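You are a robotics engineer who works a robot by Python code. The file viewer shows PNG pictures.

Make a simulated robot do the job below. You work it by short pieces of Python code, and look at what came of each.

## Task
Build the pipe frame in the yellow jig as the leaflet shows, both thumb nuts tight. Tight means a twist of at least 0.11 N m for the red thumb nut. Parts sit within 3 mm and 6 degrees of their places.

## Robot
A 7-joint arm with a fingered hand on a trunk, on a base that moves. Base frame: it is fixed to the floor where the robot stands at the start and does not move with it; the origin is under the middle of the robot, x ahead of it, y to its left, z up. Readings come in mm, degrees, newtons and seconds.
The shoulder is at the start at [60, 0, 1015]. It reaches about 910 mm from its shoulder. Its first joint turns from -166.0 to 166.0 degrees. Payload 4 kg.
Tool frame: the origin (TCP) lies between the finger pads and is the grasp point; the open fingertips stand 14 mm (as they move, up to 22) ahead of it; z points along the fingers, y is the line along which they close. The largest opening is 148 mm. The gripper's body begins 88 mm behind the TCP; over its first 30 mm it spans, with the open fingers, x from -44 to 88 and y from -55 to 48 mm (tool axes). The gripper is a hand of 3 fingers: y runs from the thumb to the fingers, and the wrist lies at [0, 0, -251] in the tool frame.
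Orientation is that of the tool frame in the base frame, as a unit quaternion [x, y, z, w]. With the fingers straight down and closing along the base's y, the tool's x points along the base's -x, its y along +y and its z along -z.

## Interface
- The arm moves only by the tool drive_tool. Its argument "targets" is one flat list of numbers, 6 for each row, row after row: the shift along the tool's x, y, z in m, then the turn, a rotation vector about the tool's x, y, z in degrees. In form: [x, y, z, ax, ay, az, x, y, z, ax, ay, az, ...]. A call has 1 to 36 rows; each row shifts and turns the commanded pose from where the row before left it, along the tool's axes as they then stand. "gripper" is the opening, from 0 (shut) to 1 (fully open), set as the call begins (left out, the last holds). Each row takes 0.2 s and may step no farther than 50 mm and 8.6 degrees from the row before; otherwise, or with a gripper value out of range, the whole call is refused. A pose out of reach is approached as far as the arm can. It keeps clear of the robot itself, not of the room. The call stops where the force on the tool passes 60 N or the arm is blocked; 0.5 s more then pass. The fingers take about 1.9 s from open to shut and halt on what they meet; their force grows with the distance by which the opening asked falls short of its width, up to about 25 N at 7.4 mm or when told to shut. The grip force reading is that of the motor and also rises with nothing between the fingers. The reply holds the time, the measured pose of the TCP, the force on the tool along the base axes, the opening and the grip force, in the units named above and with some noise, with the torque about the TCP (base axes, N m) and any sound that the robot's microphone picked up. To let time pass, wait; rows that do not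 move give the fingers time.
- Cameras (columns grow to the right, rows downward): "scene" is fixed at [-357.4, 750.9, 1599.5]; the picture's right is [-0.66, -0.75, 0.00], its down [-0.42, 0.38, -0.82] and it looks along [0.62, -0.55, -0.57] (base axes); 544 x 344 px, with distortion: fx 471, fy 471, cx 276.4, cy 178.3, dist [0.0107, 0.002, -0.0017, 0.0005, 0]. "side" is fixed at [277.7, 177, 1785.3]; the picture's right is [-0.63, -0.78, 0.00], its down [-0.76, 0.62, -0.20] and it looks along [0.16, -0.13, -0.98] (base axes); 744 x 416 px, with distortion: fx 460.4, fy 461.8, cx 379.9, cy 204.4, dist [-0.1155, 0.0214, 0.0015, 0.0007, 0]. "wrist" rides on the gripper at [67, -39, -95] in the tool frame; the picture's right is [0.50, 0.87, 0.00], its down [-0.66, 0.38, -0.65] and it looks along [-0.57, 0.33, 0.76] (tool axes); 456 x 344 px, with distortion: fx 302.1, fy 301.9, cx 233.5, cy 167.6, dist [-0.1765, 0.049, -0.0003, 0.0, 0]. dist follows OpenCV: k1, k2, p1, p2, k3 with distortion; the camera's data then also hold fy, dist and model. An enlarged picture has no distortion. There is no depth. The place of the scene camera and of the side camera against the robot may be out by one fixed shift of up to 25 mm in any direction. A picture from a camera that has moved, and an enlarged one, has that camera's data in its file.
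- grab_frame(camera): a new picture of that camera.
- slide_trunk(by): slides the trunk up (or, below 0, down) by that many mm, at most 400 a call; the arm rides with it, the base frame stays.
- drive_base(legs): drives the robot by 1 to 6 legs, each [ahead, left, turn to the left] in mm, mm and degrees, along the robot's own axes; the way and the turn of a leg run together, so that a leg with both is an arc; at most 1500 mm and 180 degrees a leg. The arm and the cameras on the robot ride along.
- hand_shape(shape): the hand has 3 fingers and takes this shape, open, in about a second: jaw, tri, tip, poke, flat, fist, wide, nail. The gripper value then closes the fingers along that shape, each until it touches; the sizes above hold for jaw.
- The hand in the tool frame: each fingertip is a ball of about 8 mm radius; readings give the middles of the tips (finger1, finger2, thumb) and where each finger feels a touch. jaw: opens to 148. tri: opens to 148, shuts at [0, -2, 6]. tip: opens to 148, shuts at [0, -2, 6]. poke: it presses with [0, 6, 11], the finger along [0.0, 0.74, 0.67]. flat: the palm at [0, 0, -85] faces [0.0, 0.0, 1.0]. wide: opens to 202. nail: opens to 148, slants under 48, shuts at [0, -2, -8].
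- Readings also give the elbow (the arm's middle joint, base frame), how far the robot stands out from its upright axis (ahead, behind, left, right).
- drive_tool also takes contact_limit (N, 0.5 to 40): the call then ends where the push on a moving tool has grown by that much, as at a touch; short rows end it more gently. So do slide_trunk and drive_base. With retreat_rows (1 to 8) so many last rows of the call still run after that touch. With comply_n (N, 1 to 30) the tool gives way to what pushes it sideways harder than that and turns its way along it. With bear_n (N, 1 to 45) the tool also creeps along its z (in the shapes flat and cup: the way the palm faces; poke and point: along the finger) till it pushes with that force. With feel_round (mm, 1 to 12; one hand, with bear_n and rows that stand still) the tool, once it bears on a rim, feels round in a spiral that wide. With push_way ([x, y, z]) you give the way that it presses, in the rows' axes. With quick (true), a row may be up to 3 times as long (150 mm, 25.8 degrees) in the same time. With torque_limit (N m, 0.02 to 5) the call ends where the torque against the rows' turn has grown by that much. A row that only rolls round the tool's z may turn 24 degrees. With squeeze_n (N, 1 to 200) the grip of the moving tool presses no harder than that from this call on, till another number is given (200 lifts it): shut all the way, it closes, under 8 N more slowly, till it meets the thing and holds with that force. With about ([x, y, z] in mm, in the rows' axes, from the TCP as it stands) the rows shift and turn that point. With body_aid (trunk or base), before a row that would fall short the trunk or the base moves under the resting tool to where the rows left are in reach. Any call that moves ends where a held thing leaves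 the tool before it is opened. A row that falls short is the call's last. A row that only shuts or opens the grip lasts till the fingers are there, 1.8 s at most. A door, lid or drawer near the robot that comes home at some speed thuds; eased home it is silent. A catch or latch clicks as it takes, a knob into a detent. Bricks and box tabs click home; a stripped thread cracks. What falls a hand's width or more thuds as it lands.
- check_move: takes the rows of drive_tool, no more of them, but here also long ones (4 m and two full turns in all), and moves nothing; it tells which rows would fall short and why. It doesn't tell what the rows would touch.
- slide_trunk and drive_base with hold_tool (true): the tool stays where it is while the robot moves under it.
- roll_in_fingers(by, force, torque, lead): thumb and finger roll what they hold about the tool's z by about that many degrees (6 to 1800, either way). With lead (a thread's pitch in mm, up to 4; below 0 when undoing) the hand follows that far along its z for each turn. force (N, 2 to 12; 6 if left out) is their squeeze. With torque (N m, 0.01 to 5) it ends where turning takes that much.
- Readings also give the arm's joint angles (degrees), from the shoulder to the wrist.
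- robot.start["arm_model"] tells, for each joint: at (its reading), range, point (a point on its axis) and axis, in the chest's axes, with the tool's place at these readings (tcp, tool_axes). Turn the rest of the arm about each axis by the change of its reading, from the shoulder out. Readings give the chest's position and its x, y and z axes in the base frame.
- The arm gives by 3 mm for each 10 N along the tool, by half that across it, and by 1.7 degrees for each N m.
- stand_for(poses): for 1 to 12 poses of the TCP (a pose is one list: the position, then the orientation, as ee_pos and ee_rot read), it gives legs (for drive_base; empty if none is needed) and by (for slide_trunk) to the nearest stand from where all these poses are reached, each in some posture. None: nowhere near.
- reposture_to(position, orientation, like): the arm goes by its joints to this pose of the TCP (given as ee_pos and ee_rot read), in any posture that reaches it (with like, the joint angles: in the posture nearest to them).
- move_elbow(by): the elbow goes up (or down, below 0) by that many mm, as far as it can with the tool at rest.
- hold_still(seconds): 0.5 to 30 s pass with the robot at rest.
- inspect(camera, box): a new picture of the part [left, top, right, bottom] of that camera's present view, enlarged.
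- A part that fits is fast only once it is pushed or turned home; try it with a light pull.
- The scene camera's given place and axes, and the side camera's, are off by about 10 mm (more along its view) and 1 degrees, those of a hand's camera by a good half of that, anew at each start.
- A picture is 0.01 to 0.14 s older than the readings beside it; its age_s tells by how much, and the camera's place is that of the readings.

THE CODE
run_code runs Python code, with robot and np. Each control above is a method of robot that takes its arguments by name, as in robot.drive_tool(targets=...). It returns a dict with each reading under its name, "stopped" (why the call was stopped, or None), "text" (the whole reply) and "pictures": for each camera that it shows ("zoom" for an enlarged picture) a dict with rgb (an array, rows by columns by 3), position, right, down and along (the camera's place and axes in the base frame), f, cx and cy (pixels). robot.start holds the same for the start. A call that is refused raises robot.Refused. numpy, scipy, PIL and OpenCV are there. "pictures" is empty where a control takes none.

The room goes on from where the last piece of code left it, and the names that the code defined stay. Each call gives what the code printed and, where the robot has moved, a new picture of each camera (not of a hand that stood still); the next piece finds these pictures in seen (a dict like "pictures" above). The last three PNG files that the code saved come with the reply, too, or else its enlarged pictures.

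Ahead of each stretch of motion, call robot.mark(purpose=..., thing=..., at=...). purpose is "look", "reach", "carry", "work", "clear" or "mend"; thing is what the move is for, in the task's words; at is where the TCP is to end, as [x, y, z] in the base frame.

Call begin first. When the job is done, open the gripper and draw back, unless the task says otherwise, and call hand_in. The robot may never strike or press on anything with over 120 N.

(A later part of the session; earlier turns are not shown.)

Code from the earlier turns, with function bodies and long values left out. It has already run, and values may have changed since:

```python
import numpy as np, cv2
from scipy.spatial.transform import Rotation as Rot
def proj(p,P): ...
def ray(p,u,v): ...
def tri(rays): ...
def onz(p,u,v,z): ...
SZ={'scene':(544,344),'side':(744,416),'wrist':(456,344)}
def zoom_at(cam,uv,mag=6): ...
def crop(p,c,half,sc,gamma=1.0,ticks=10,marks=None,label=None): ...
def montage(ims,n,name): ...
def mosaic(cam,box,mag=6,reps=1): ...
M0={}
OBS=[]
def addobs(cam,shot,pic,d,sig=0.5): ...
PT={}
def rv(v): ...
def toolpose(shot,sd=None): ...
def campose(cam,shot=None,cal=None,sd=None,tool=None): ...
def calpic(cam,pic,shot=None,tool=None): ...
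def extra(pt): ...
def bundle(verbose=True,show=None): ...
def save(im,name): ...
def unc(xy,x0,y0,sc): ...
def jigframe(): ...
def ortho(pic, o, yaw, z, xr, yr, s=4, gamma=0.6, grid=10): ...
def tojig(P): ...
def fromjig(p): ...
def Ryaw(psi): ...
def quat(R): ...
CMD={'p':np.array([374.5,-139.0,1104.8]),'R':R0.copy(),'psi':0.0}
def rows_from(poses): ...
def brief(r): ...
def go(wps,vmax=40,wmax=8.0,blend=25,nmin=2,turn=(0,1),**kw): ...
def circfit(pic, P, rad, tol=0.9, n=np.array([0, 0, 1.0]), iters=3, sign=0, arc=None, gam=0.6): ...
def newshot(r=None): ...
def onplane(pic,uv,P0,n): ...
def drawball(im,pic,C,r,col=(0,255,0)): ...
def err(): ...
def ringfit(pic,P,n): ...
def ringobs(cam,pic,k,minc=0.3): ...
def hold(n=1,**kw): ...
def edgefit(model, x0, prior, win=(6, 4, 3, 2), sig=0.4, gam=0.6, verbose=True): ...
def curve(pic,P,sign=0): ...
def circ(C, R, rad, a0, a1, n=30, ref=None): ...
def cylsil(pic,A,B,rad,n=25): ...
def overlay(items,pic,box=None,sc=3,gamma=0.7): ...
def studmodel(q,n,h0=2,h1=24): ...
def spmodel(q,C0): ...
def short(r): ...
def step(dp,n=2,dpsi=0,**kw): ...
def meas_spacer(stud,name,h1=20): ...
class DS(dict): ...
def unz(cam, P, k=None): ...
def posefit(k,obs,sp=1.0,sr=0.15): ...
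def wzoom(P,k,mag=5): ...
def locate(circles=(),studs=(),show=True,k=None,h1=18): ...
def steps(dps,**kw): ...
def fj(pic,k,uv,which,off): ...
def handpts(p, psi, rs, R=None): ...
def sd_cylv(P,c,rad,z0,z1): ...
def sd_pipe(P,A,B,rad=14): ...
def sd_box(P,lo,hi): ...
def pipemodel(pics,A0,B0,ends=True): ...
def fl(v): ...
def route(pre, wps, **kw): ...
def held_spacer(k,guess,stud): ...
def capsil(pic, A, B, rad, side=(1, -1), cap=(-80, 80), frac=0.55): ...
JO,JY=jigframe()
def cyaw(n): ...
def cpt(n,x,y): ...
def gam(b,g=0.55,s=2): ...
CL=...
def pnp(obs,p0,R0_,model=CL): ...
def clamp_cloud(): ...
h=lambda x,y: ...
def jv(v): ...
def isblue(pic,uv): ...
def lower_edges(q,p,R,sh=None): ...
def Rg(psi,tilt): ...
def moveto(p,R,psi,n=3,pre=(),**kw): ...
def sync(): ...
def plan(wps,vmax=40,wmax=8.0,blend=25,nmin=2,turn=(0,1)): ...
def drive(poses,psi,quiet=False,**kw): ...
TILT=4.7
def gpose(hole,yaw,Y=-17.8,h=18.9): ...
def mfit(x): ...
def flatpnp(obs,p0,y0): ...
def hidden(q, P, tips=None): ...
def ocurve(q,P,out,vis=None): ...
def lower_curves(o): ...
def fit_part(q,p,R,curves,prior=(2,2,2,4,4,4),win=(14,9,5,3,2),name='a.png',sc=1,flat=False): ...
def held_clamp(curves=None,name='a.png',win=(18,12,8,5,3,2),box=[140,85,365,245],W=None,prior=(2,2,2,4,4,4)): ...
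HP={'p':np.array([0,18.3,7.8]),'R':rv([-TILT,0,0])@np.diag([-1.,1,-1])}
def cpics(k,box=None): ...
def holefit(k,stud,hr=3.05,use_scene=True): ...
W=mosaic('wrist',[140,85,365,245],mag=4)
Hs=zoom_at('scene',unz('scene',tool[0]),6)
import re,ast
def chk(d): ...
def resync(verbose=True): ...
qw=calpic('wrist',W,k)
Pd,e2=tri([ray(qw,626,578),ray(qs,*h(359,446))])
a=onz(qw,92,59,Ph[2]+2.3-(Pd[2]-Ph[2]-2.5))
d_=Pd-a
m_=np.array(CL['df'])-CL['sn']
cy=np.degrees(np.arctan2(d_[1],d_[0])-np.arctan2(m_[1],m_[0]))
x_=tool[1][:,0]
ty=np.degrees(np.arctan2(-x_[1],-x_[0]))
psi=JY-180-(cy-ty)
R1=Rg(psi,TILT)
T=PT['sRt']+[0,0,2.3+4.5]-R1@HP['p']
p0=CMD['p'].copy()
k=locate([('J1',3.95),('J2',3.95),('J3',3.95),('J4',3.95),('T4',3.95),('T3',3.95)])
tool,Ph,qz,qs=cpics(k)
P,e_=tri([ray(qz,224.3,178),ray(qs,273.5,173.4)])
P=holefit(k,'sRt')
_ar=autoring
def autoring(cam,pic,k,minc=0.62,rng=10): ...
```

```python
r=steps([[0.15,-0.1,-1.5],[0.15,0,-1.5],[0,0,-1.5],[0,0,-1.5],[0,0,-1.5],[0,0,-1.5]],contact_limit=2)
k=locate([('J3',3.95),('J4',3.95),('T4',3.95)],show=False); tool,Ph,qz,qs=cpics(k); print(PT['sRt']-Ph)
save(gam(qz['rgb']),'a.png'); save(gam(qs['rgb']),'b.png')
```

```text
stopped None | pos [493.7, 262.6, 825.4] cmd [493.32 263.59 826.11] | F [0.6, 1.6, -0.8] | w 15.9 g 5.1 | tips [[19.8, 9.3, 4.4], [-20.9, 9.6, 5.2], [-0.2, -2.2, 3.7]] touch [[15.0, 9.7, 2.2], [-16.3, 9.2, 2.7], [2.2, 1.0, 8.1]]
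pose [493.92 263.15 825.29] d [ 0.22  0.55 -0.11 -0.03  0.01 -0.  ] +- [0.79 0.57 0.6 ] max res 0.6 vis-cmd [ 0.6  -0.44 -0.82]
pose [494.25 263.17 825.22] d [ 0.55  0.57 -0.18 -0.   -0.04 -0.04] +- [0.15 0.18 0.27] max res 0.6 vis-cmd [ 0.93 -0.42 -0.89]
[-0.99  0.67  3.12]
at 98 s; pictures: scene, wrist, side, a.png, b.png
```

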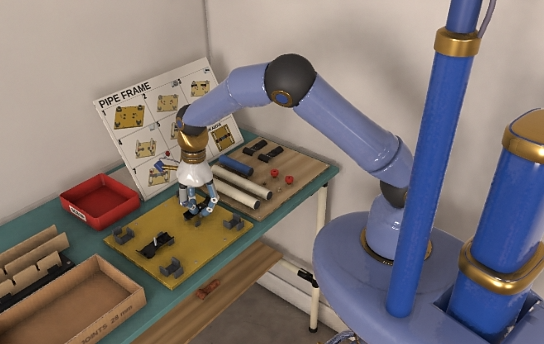

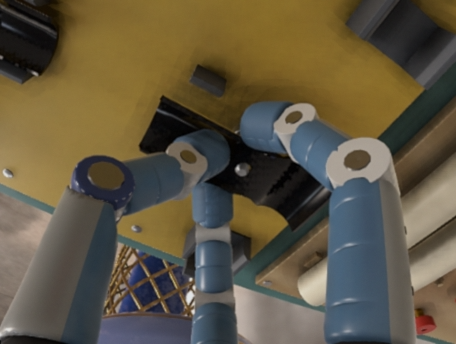

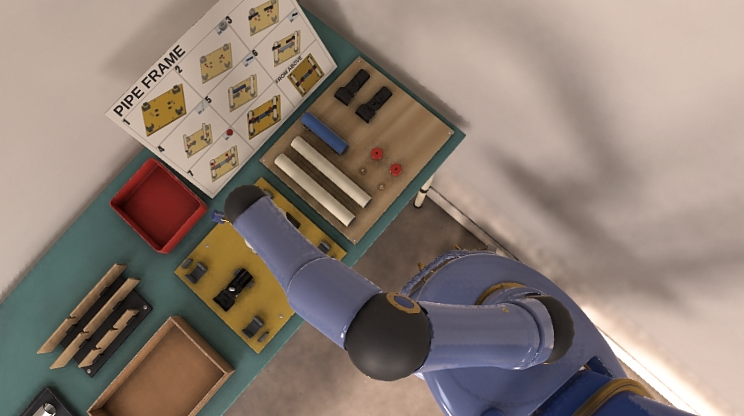

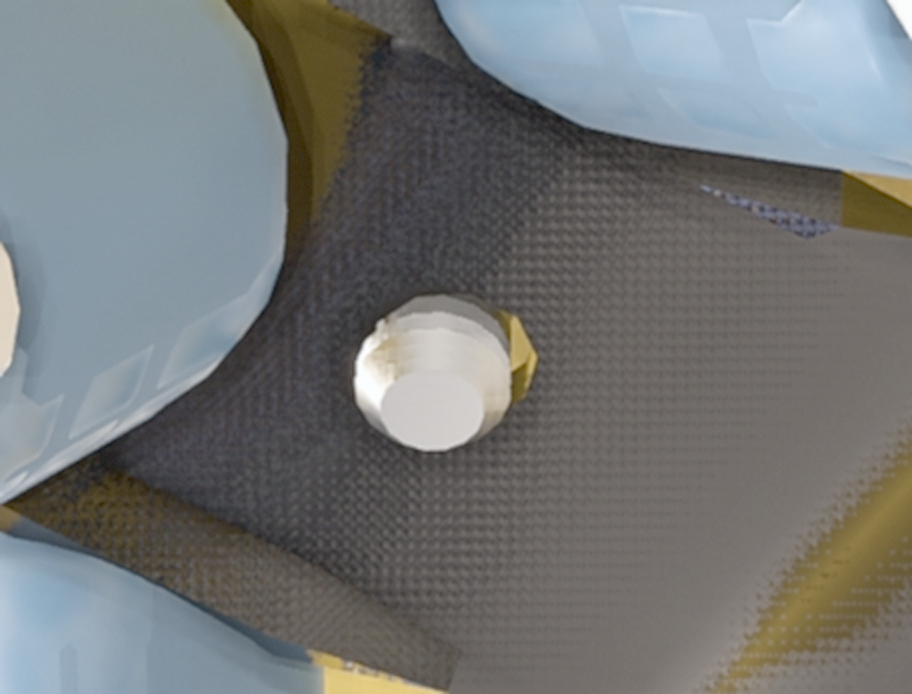

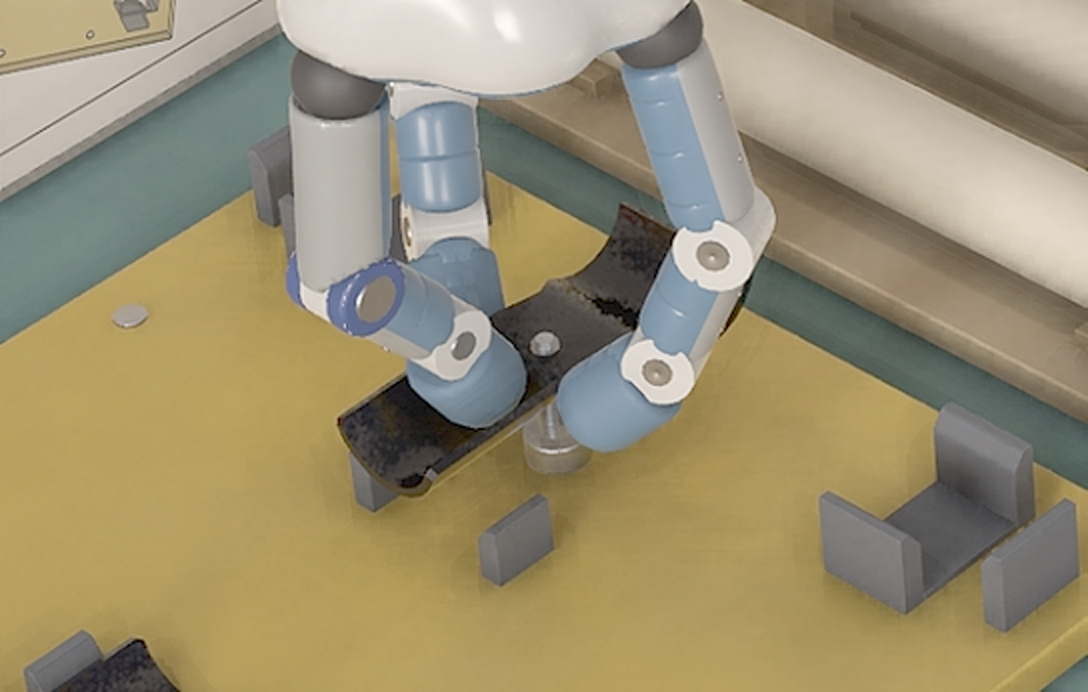

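```python
r=steps([[-0.5,0.4,-3],[-0.2,0.1,-4],[0,0,-4],[0,0,-4],[0,0,-2.5],[0,0,-1.2],[0,0,-0.6]],contact_limit=2.5)
k=locate([('J3',3.95),('J4',3.95),('T4',3.95)],show=False); tool=toolpose(k); print('hole',tojig(tool[0]+tool[1]@HP['p']))
save(gam(zoom_at('scene',(200,215),6)['rgb']),'b.png')
bundle(1,show=['sRt','sLt','T4','J4']); JO,JY=jigframe(); TRAYZ=PT['T4'][2]-0.7; print(JO,JY,TRAYZ)
sd_=calpic('side',M0['side']); sc_=calpic('scene',M0['scene']); sw_=calpic('wrist',M0['wrist'],0)
save(np.vstack([ortho(sd_,JO,JY,11.6,(-110,-80),(-325,-170),8,grid=5),ortho(sd_,JO,JY,11.6,(15,40),(-325,-170),8,grid=5),ortho(sd_,JO,JY,11.6,(110,155),(-325,-170),8,grid=5)]),'a.png')
save(np.vstack([np.hstack([ortho(sd_,JO,JY,z,xr,yr,8,grid=5) for yr in ((75,135),(-135,-75),(20,65))]) for z,xr in ((0,(65,125)),(22,(-125,-65)),(0,(-25,25)))]),'c.png')
```

```text
stopped None | pos [493.3, 265.0, 805.4] cmd [492.62 264.09 806.81] | F [0.3, -0.6, -0.2] | w 15.8 g 5.0 | tips [[19.8, 9.3, 4.4], [-20.9, 9.6, 5.2], [-0.2, -2.2, 3.7]] touch [[15.5, 9.4, 3.2], [-15.6, 9.4, 2.7], [4.2, -1.9, 10.4]]
pose [492.98 264.28 805.48] d [-0.32 -0.72  0.08  0.04 -0.02  0.01] +- [0.79 0.57 0.62] max res 0.7 vis-cmd [ 0.36  0.19 -1.33]
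pose [493.19 264.16 805.45] d [-0.11 -0.84  0.05  0.   -0.06 -0.01] +- [0.18 0.2  0.29] max res 0.8 vis-cmd [ 0.57  0.07 -1.36]
hole [  0.06 -75.42   9.02]
rms 0.3186912276407706
side [-14.59  -7.62 -13.49   0.08   0.18   0.2 ] +- [0.91 0.93 1.55 0.05 0.05 0.06]
scene [ -8.4   -5.98 -13.65   0.11   0.13  -0.02] +- [1.3  1.17 1.66 0.03 0.04 0.06]
wrist [ 8.68  1.61 -3.86 -0.8   0.43 -0.2 ] +- [0.2  0.19 1.2  0.06 0.06 0.06]
J4 [363.67 354.25 788.95] +- [0.41 0.38 1.21]
T4 [392.72 133.13 786.97] +- [0.28 0.28 1.21]
sLt [469.16 399.47 820.61] +- [0.41 0.4  1.24]
sRt [495.75 249.94 820.6 ] +- [0.35 0.32 1.24]
out ('side', 0, '@r3') [ 2.52 -1.22]
[482.46 324.71 788.63] 10.081869770850199 786.2743108470366
at 100 s; pictures: scene, wrist, side, b.png, a.png, c.png
```

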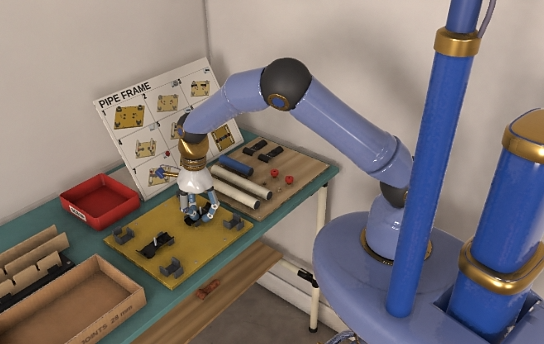

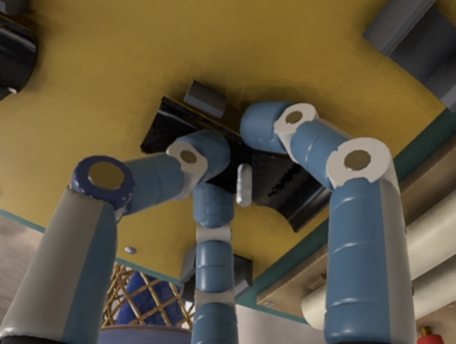

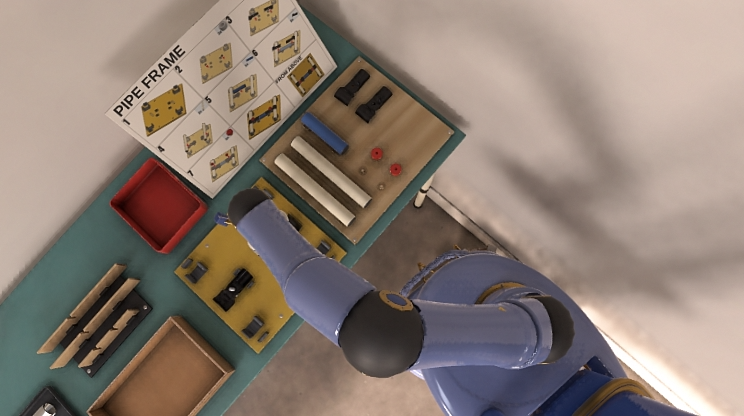

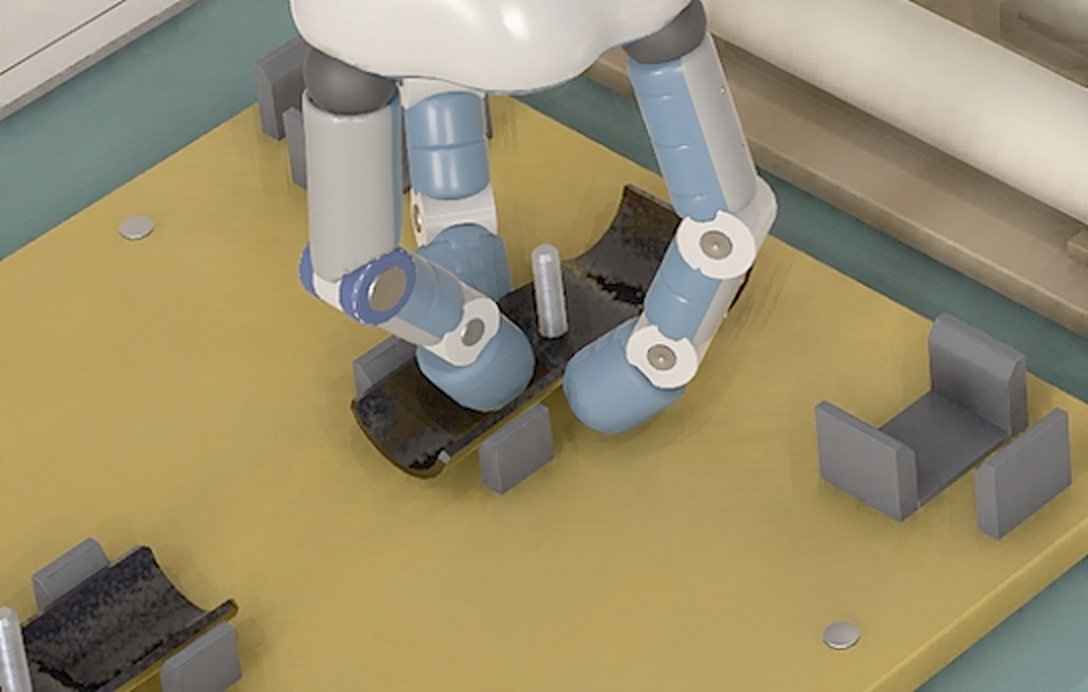

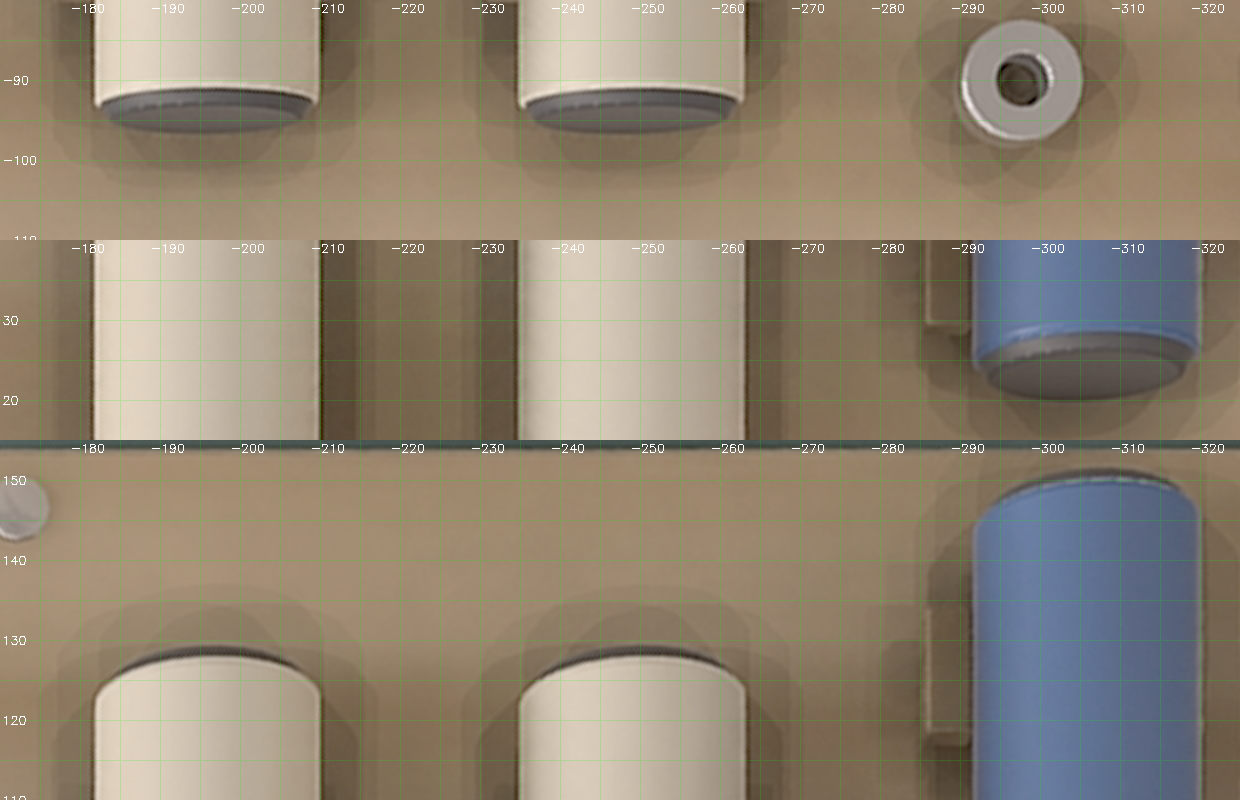

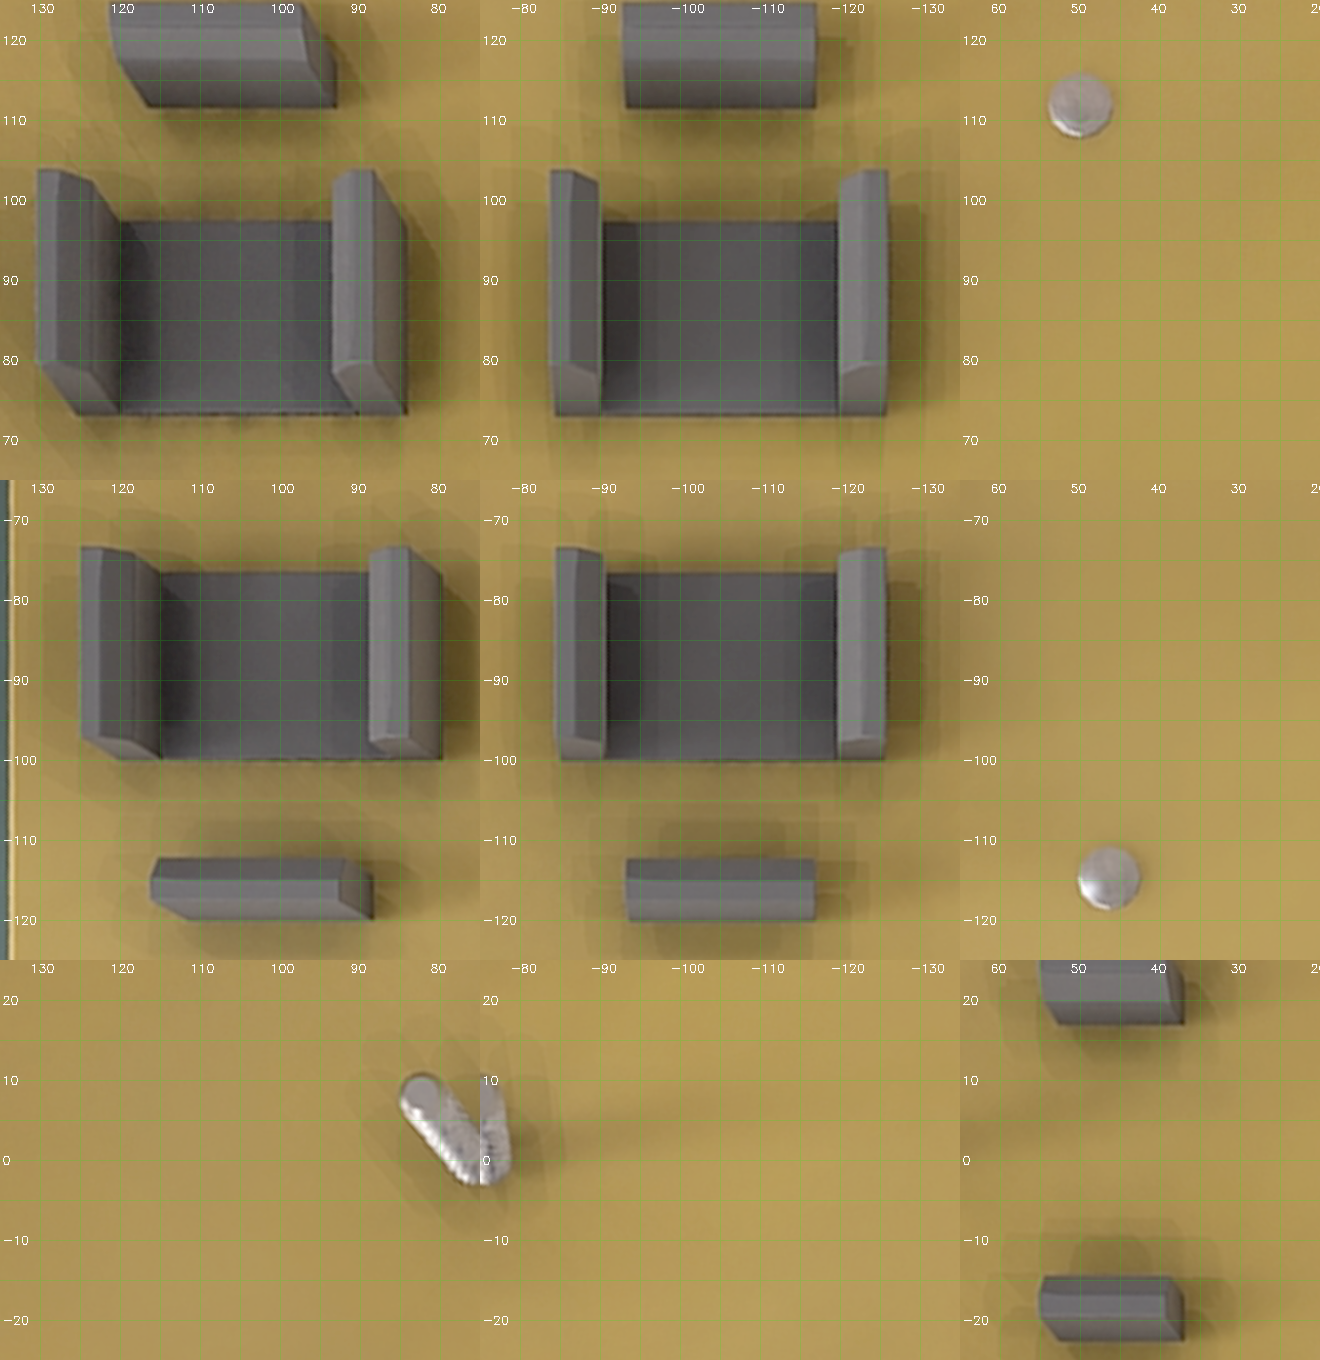

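```python
robot.mark(purpose='clear',thing='second lower clamp half',at=fl(CMD['p']+[0,0,50]))
r=steps([[0,0,0],[0,0,0.7],[0,0,1.3]],gripper=68/148)
T=fromjig([15.2,-199.5,11.5+8.0]); robot.mark(purpose='reach',thing='first white pipe',at=fl(T))
p0=CMD['p'].copy()
r=route([[0,0,6]],[np.r_[p0[:2],860],np.r_[T[:2],860],(T+[0,0,26],JY-180,0)],vmax=36,blend=22,turn=(0.2,0.8))
k=locate([('T4',3.95),('T2',3.95),('nutA',2.88),('nutB',2.88),('U1',2.95)])
tp,tR=toolpose(k); print('target-tool',T-tp,'rot err',np.degrees(Rot.from_matrix(tR@Rg(JY-180,0).T).as_rotvec()))
save(gam(zoom_at('scene',(195,218),6)['rgb']),'b.png')
```

```text
stopped None | pos [492.7, 263.5, 807.9] cmd [492.62 264.09 808.81] | F [0.4, -0.2, 0.0] | w 70.1 g 0.2 | tips [[38.2, 22.1, 6.1], [-38.0, 22.0, 6.1], [0.1, -42.1, 5.8]] touch None
9 rows
stopped None | pos [534.8, 131.5, 832.1] cmd [532.35 130.95 834.13] | F [-0.4, 0.5, 0.3] | w 68.5 g 0.1 | tips [[35.4, 21.3, 6.5], [-36.8, 20.8, 5.8], [0.1, -42.1, 5.8]] touch None
joints [-42.8, 41.5, -38.8, 95.8, 31.0, 54.1, 72.2]
pose [534.16 131.13 831.54] d [-0.64 -0.37 -0.56  0.02 -0.04  0.01] +- [0.81 0.63 0.59] max res 0.6 vis-cmd [ 1.81  0.17 -2.58]
pose [533.52 131.27 831.71] d [-1.28 -0.23 -0.39  0.01  0.02 -0.07] +- [0.19 0.25 0.23] max res 1.3 vis-cmd [ 1.17  0.32 -2.42]
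target-tool [ -1.17  -0.32 -23.58] rot err [ 0.09  0.37 -0.05]
at 104 s; pictures: scene, wrist, side, loc.png, b.png
```

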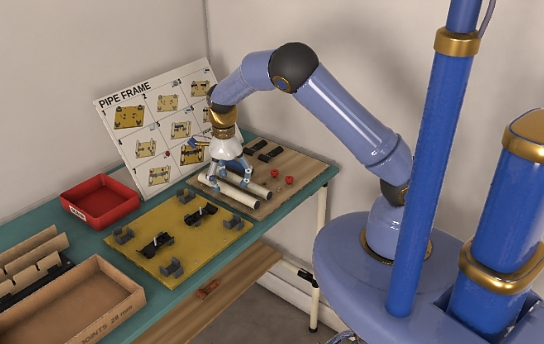

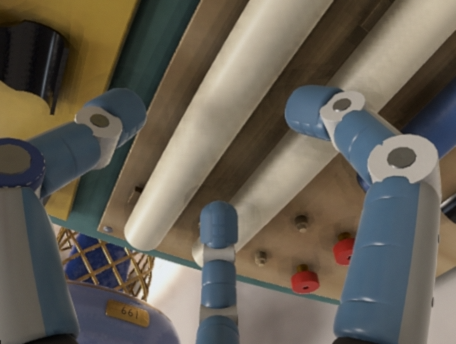

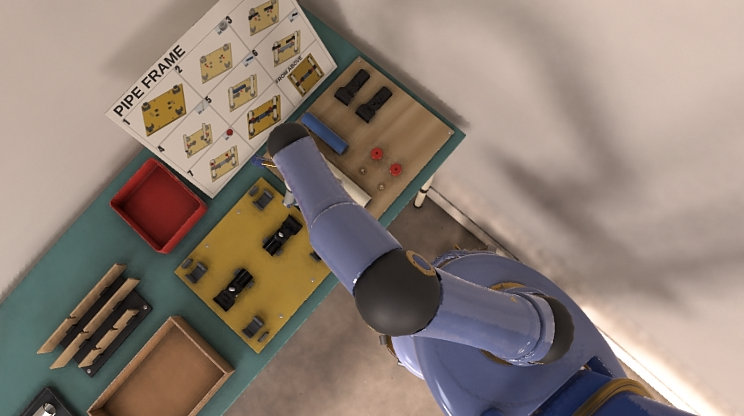

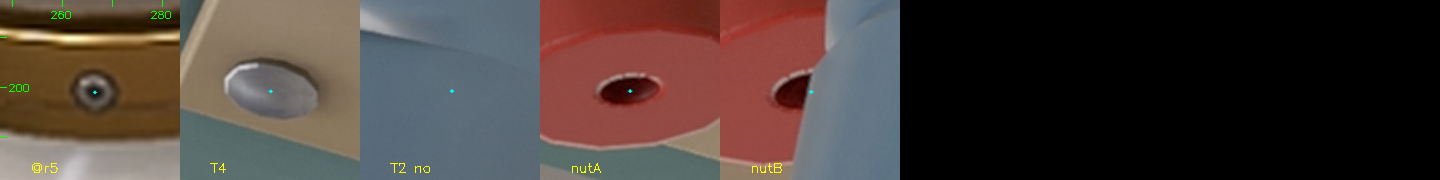

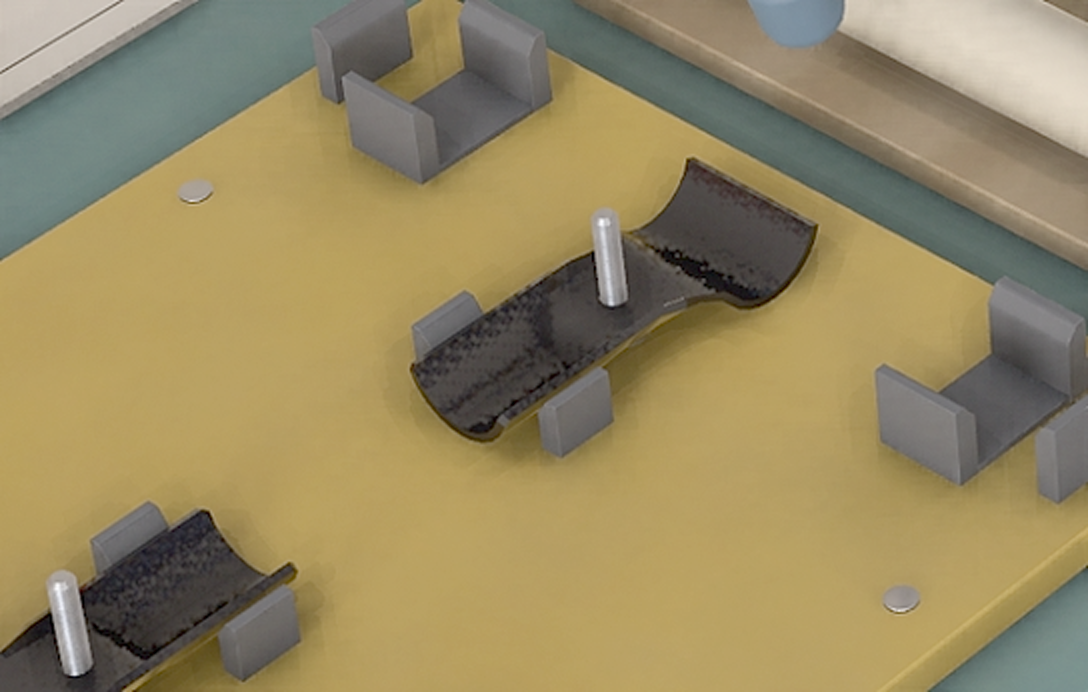

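```python
OBS[:]=[o for o in OBS if not(o[1]==k and o[2]=='nutB')]
r=moveto(T+[-0.7,-0.2,0.8],CMD['R'],CMD['psi'],n=5,contact_limit=3)
k=locate([('T4',3.95),('nutA',2.88)],show=False); tp,tR=toolpose(k); print('target-tool',T-tp)
if abs((T-tp)[2])<1.5 and r['stopped'] is None:
    r=hold(1,gripper=0,squeeze_n=7.9,quiet=True); short(r)
    save(gam(zoom_at('scene',unz('scene',tp),5)['rgb'],0.8),'b.png')
```

```text
stopped None | pos [531.6, 131.9, 809.3] cmd [531.65 130.75 808.93] | F [0.7, 0.8, -0.2] | w 68.5 g 0.0 | tips [[35.4, 21.3, 6.5], [-36.8, 20.8, 5.8], [0.1, -42.1, 5.8]] touch None
pose [531.03 131.53 808.86] d [-0.57 -0.37 -0.44  0.02 -0.04  0.01] +- [0.8  0.62 0.6 ] max res 0.6 vis-cmd [-0.62  0.78 -0.07]
pose [531.08 131.62 808.61] d [-0.52 -0.28 -0.69  0.11 -0.   -0.03] +- [0.19 0.24 0.26] max res 0.7 vis-cmd [-0.57  0.86 -0.31]
target-tool [ 1.27 -0.66 -0.49]
stopped None | pos [532.1, 131.5, 808.9] cmd [531.65 130.75 808.93] | F [0.41, -0.81, 0.13] | w 37.6 g 3.3 | tips [[22.2, 14.1, 6.7], [-25.2, 14.9, 6.5], [0.0, -27.4, 6.1]] touch [[22.1, 8.3, 6.1], [-26.9, 7.9, 5.9], [-0.6, -19.8, 5.5]]
at 107 s; pictures: scene, wrist, side, b.png
```

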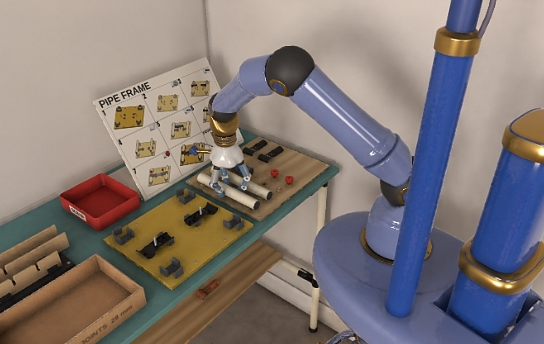

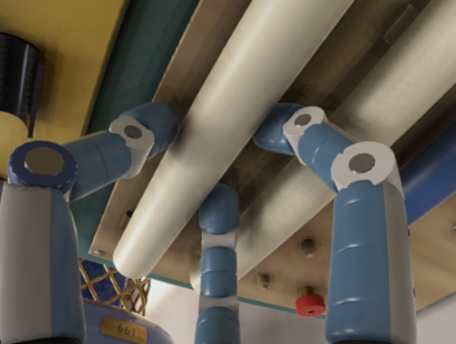

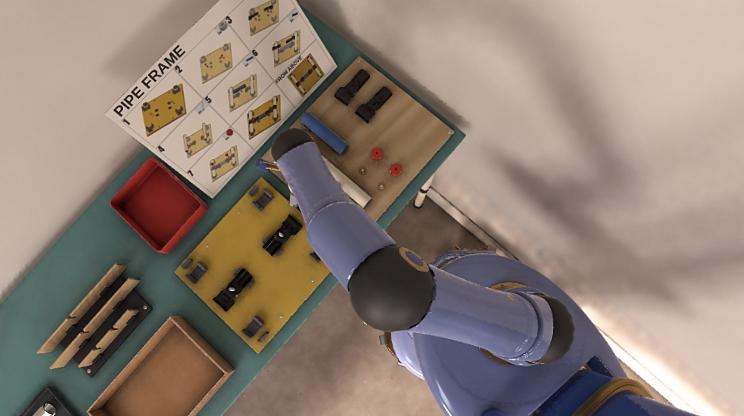

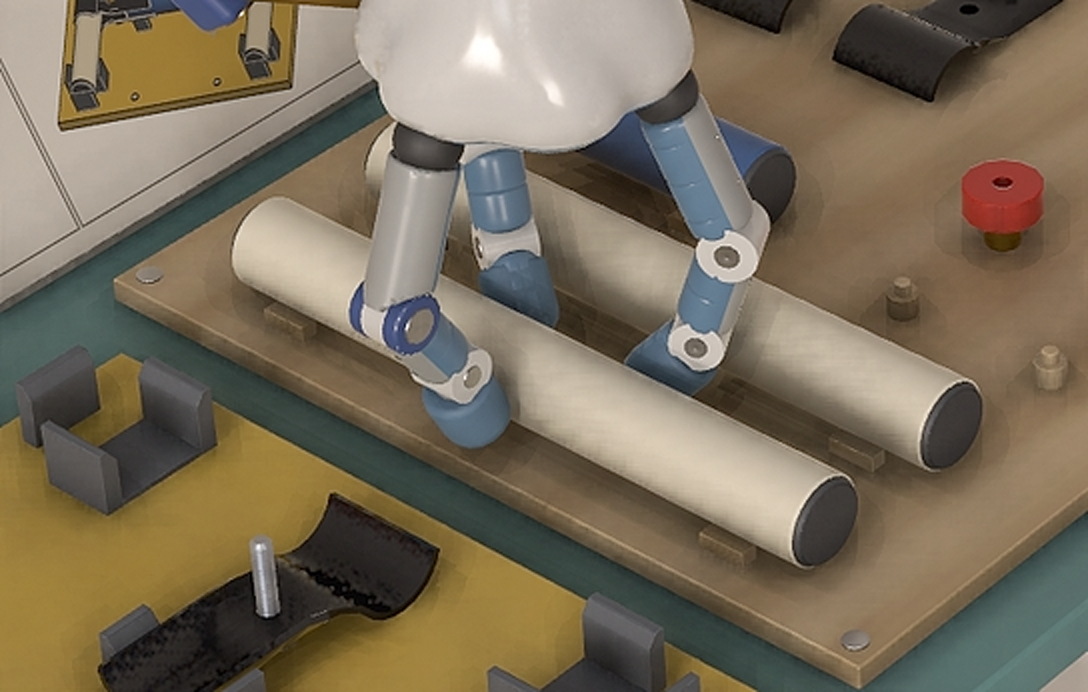

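```python
robot.mark(purpose='carry',thing='first white pipe into the left cradles',at=fl(fromjig([0,99,25])))
r=steps([[0,0,0],[0,0,0],[0,0,0],[0,0,2],[0,0,4],[0,0,4]])
def pipe_curves(q,C,R,Lh,rad=14.0,capr=12.3):
    # C centre, R[:,0] axis; outline, and the rims of the ends
    ax=R[:,0]; out=[]; o=q['position']
    A,B=C-ax*(Lh-4),C+ax*(Lh-4); v=o-A; v=v-ax*(v@ax); D=np.linalg.norm(v); v/=D; l=np.cross(ax,v); c=rad/D
    for s in (1,-1): out.append(A+np.outer(np.linspace(0,1,44),B-A)+rad*(c*v+s*np.sqrt(1-c*c)*l))
    for s in (1,-1):
        t=np.radians(np.linspace(-60,60,16)); out.append(C+s*ax*(Lh-1.5)+(rad-0.5)*(np.outer(np.cos(t),v)+np.outer(np.sin(t),l)))
    return out
def fit_pipe(k,C0,yaw0,Lh,held=True,cams=('scene','wrist'),win=(14,8,5,3,2),name='a.png'):
    tool=toolpose(k); pics=[]
    for cam in cams:
        uv=np.array([unz(cam,C0+rv([0,0,yaw0])@np.array([s*Lh,0,0]),k) for s in (-1,0,1)])
        if cam=='wrist': p=robot.inspect(camera='wrist',box=[0,0,456,344])['pictures']['zoom']; p=mosaic('wrist',[60,0,400,344],mag=2.5)
        else: p=mosaic(cam,[uv[:,0].min()-12,uv[:,1].min()-12,max(uv[:,0].max()+12,uv[:,0].min()+SZ[cam][0]/6-12),max(uv[:,1].max()+12,uv[:,1].min()+SZ[cam][1]/6-12)])
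        q=calpic(cam,p,k); q['tool']=tool; pics.append(q)
    def pose(x): return C0+x[:3],rv([0,0,yaw0+x[3]])@rv([0,x[4],0])
    vis=[]
    for q in pics:
        vv=[]
        for P in pipe_curves(q,*pose(np.zeros(5)),Lh):
            uv=proj(q,P); Hh,Ww=q['rgb'].shape[:2]; ins=(uv[:,0]>20)&(uv[:,0]<Ww-20)&(uv[:,1]>20)&(uv[:,1]<Hh-20)&((P-q['position'])@q['along']>20)
            ins[ins]&=q['rgb'][uv[ins,1].astype(int),uv[ins,0].astype(int)].sum(1)>0
            vv.append(ins&(~hidden(q,P) if held else True))
        vis.append(vv)
    def m(x):
        out=[]
        for q,vv in zip(pics,vis):
            for P,v in zip(pipe_curves(q,*pose(x),Lh),vv):
                if v.sum()>2: c=curve(q,P); out.append((q,c[1][v],c[2][v],0))
        return out
    x=edgefit(m,np.zeros(5),[2,2,2,2,2],win=win); C,R=pose(x)
    if name: montage([overlay(m(x),q,sc=(2 if q['rgb'].shape[1]<520 else 1),gamma=0.8)[:1000,:980] for q in pics],2,name)
    print('pipe centre jig',tojig(C),'yaw-JY',yaw0+x[3]-JY,'pitch',x[4],'in tool',tool[1].T@(C-tool[0])); return C,R
k=locate([('T4',3.95),('nutA',2.88)],show=False); tool=toolpose(k)
C,Rp=fit_pipe(k,tool[0]+tool[1]@np.array([1.3,-6,6.5]),JY,110)
```

```text
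stopped None | pos [531.4, 130.5, 820.4] cmd [531.65 130.75 818.93] | F [0.3, 0.6, -1.1] | w 34.2 g 7.8 | tips [[14.4, 12.2, 4.5], [-17.8, 12.4, 4.1], [0.0, -27.4, 6.1]] touch [[15.7, 6.5, 5.3], [-17.1, 6.5, 3.9], [-0.1, -20.9, 6.4]]
pose [531.05 130.91 819.42] d [-0.35  0.41 -0.98 -0.03 -0.03 -0.  ] +- [0.8  0.63 0.61] max res 1.0 vis-cmd [-0.6   0.15  0.5 ]
pose [531.   130.99 819.29] d [-0.4   0.49 -1.11  0.03  0.01 -0.02] +- [0.19 0.24 0.26] max res 1.1 vis-cmd [-0.65  0.24  0.37]
fit [-1.43  1.18 -1.14 -0.02 -0.7 ] +- [0.06 0.02 0.04 0.01 0.03] med 0.13034109781232134
pipe centre jig [  13.95 -191.8    23.04] yaw-JY -0.021214139748977345 pitch -0.7032478635385773 in tool [ 0.1  -7.41  7.65]
at 109 s; pictures: scene, wrist, side, a.png
```

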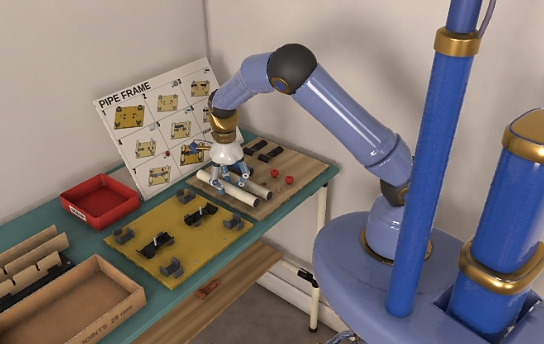

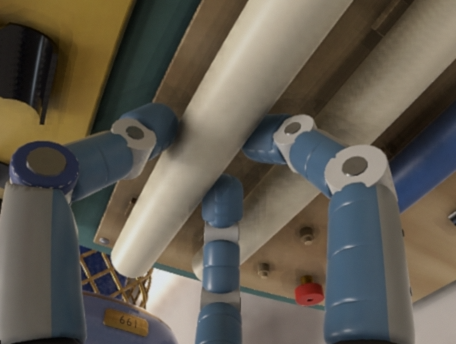

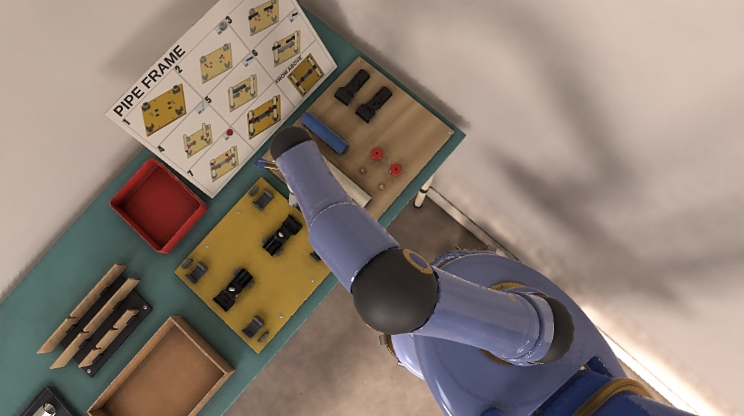

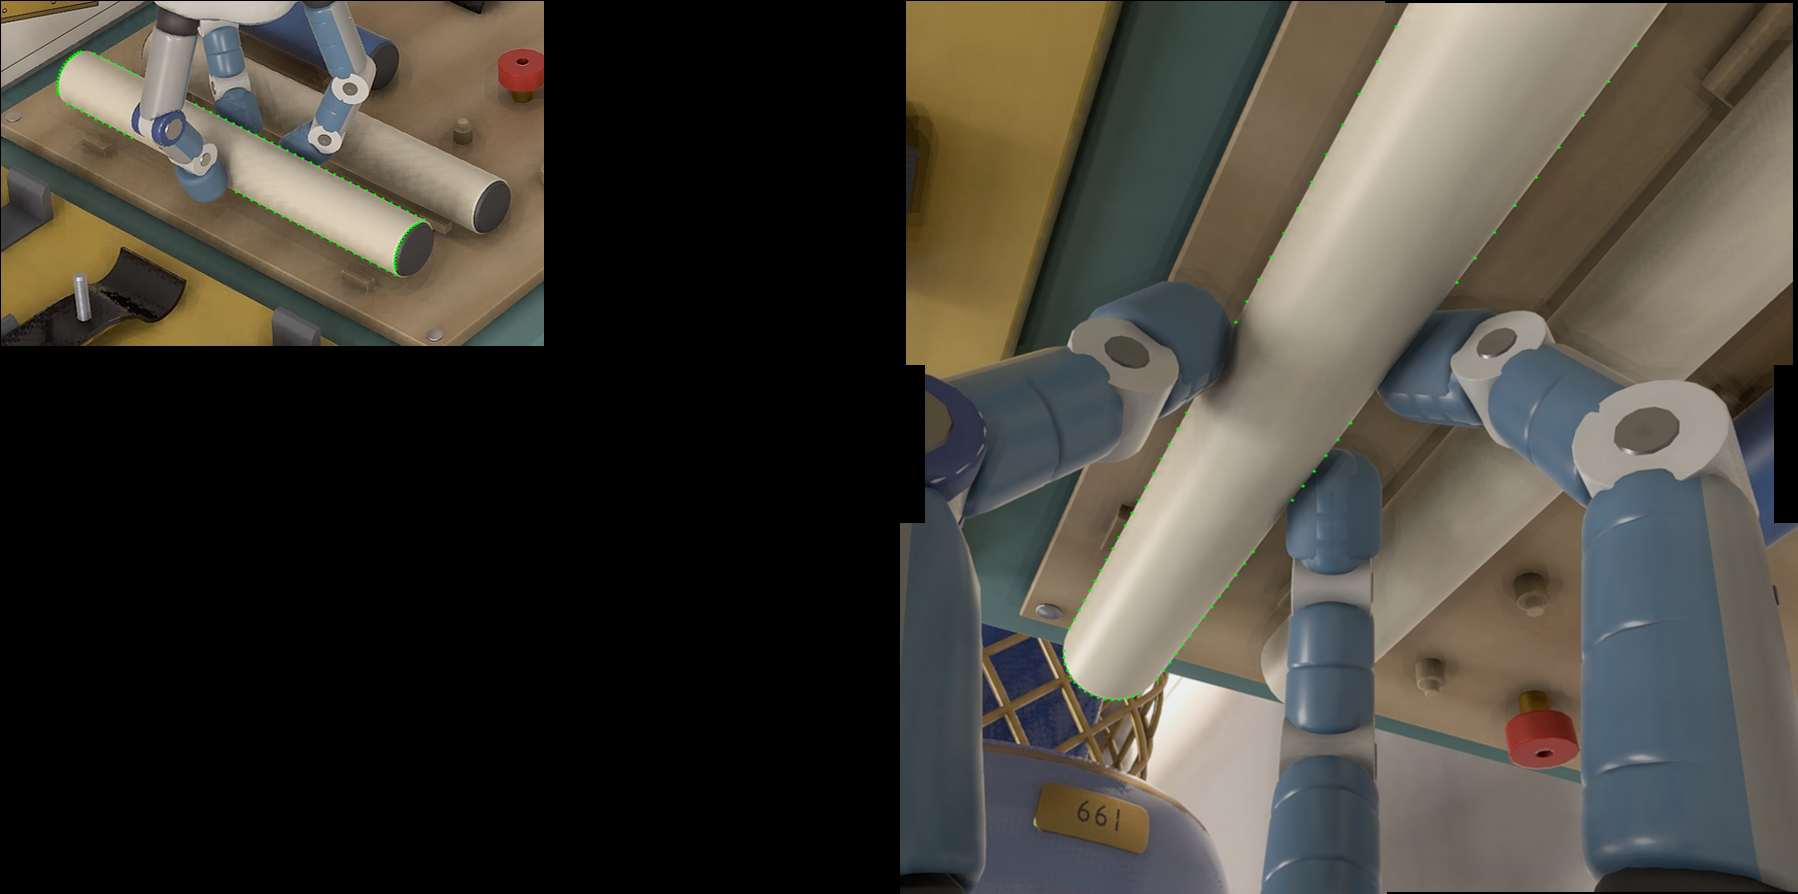

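```python
def tool_for(Cw,Rw,k,C,Rp):
    tool=toolpose(k); c_t=tool[1].T@(C-tool[0]); R_t=tool[1].T@Rp; R=Rw@R_t.T; return Cw-R@c_t,R,c_t,R_t
def split(R,near):
    x=R[:,0]; psi=np.degrees(np.arctan2(-x[1],-x[0])); psi+=360*round((near-psi)/360); return psi,np.degrees(Rot.from_matrix(Ryaw(psi).T@R).as_rotvec())
T,R1,c_t,R_t=tool_for(fromjig([0,104.85,41]),rv([0,0,JY]),k,C,Rp); psi,tl=split(R1,CMD['psi']); print(T,psi,tl)
p0=CMD['p'].copy()
r=route([[0,0,7]],[np.r_[p0[:2],872],np.r_[T[:2],872],(T+[0,0,0.8],psi,tl)],vmax=36,blend=28,turn=(0.2,0.8))
k=locate([('J1',3.95),('J2',3.95),('J3',3.95),('J4',3.95)]); tool=toolpose(k)
Rp=tool[1]@R_t; C,Rp=fit_pipe(k,tool[0]+tool[1]@c_t,JY,110)
```

```text
[465.43 420.63 837.25] -169.90375567291122 [ 0.16 -0.92  0.  ]
13 rows
stopped None | pos [463.6, 420.7, 835.9] cmd [465.43 420.63 838.05] | F [0.3, 0.8, -0.7] | w 34.0 g 7.6 | tips [[14.4, 12.2, 4.5], [-16.0, 11.3, 3.9], [0.0, -27.4, 6.1]] touch [[14.8, 6.9, 6.1], [-15.8, 6.6, 3.8], [-0.5, -20.5, 6.1]]
joints [-64.2, 54.8, -35.2, 67.4, 31.6, 67.6, 108.5]
pose [463.73 420.83 836.06] d [ 0.13  0.13  0.16 -0.07  0.02  0.04] +- [0.79 0.48 0.62] max res 1.4 vis-cmd [-1.7   0.2  -1.99]
pose [464.47 420.89 835.52] d [ 0.87  0.19 -0.38  0.05  0.    0.05] +- [0.32 0.33 0.4 ] max res 1.7 vis-cmd [-0.96  0.25 -2.53]
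fit [-0.52 -0.2  -0.67 -0.26 -0.05] +- [0.05 0.02 0.05 0.02 0.03] med 0.24852474897064086
pipe centre jig [ -1.42 105.19  38.63] yaw-JY -0.2589458170058574 pitch -0.04569180867187467 in tool [-0.44 -7.3   8.32]
at 112 s; pictures: scene, wrist, side, loc.png, a.png
```

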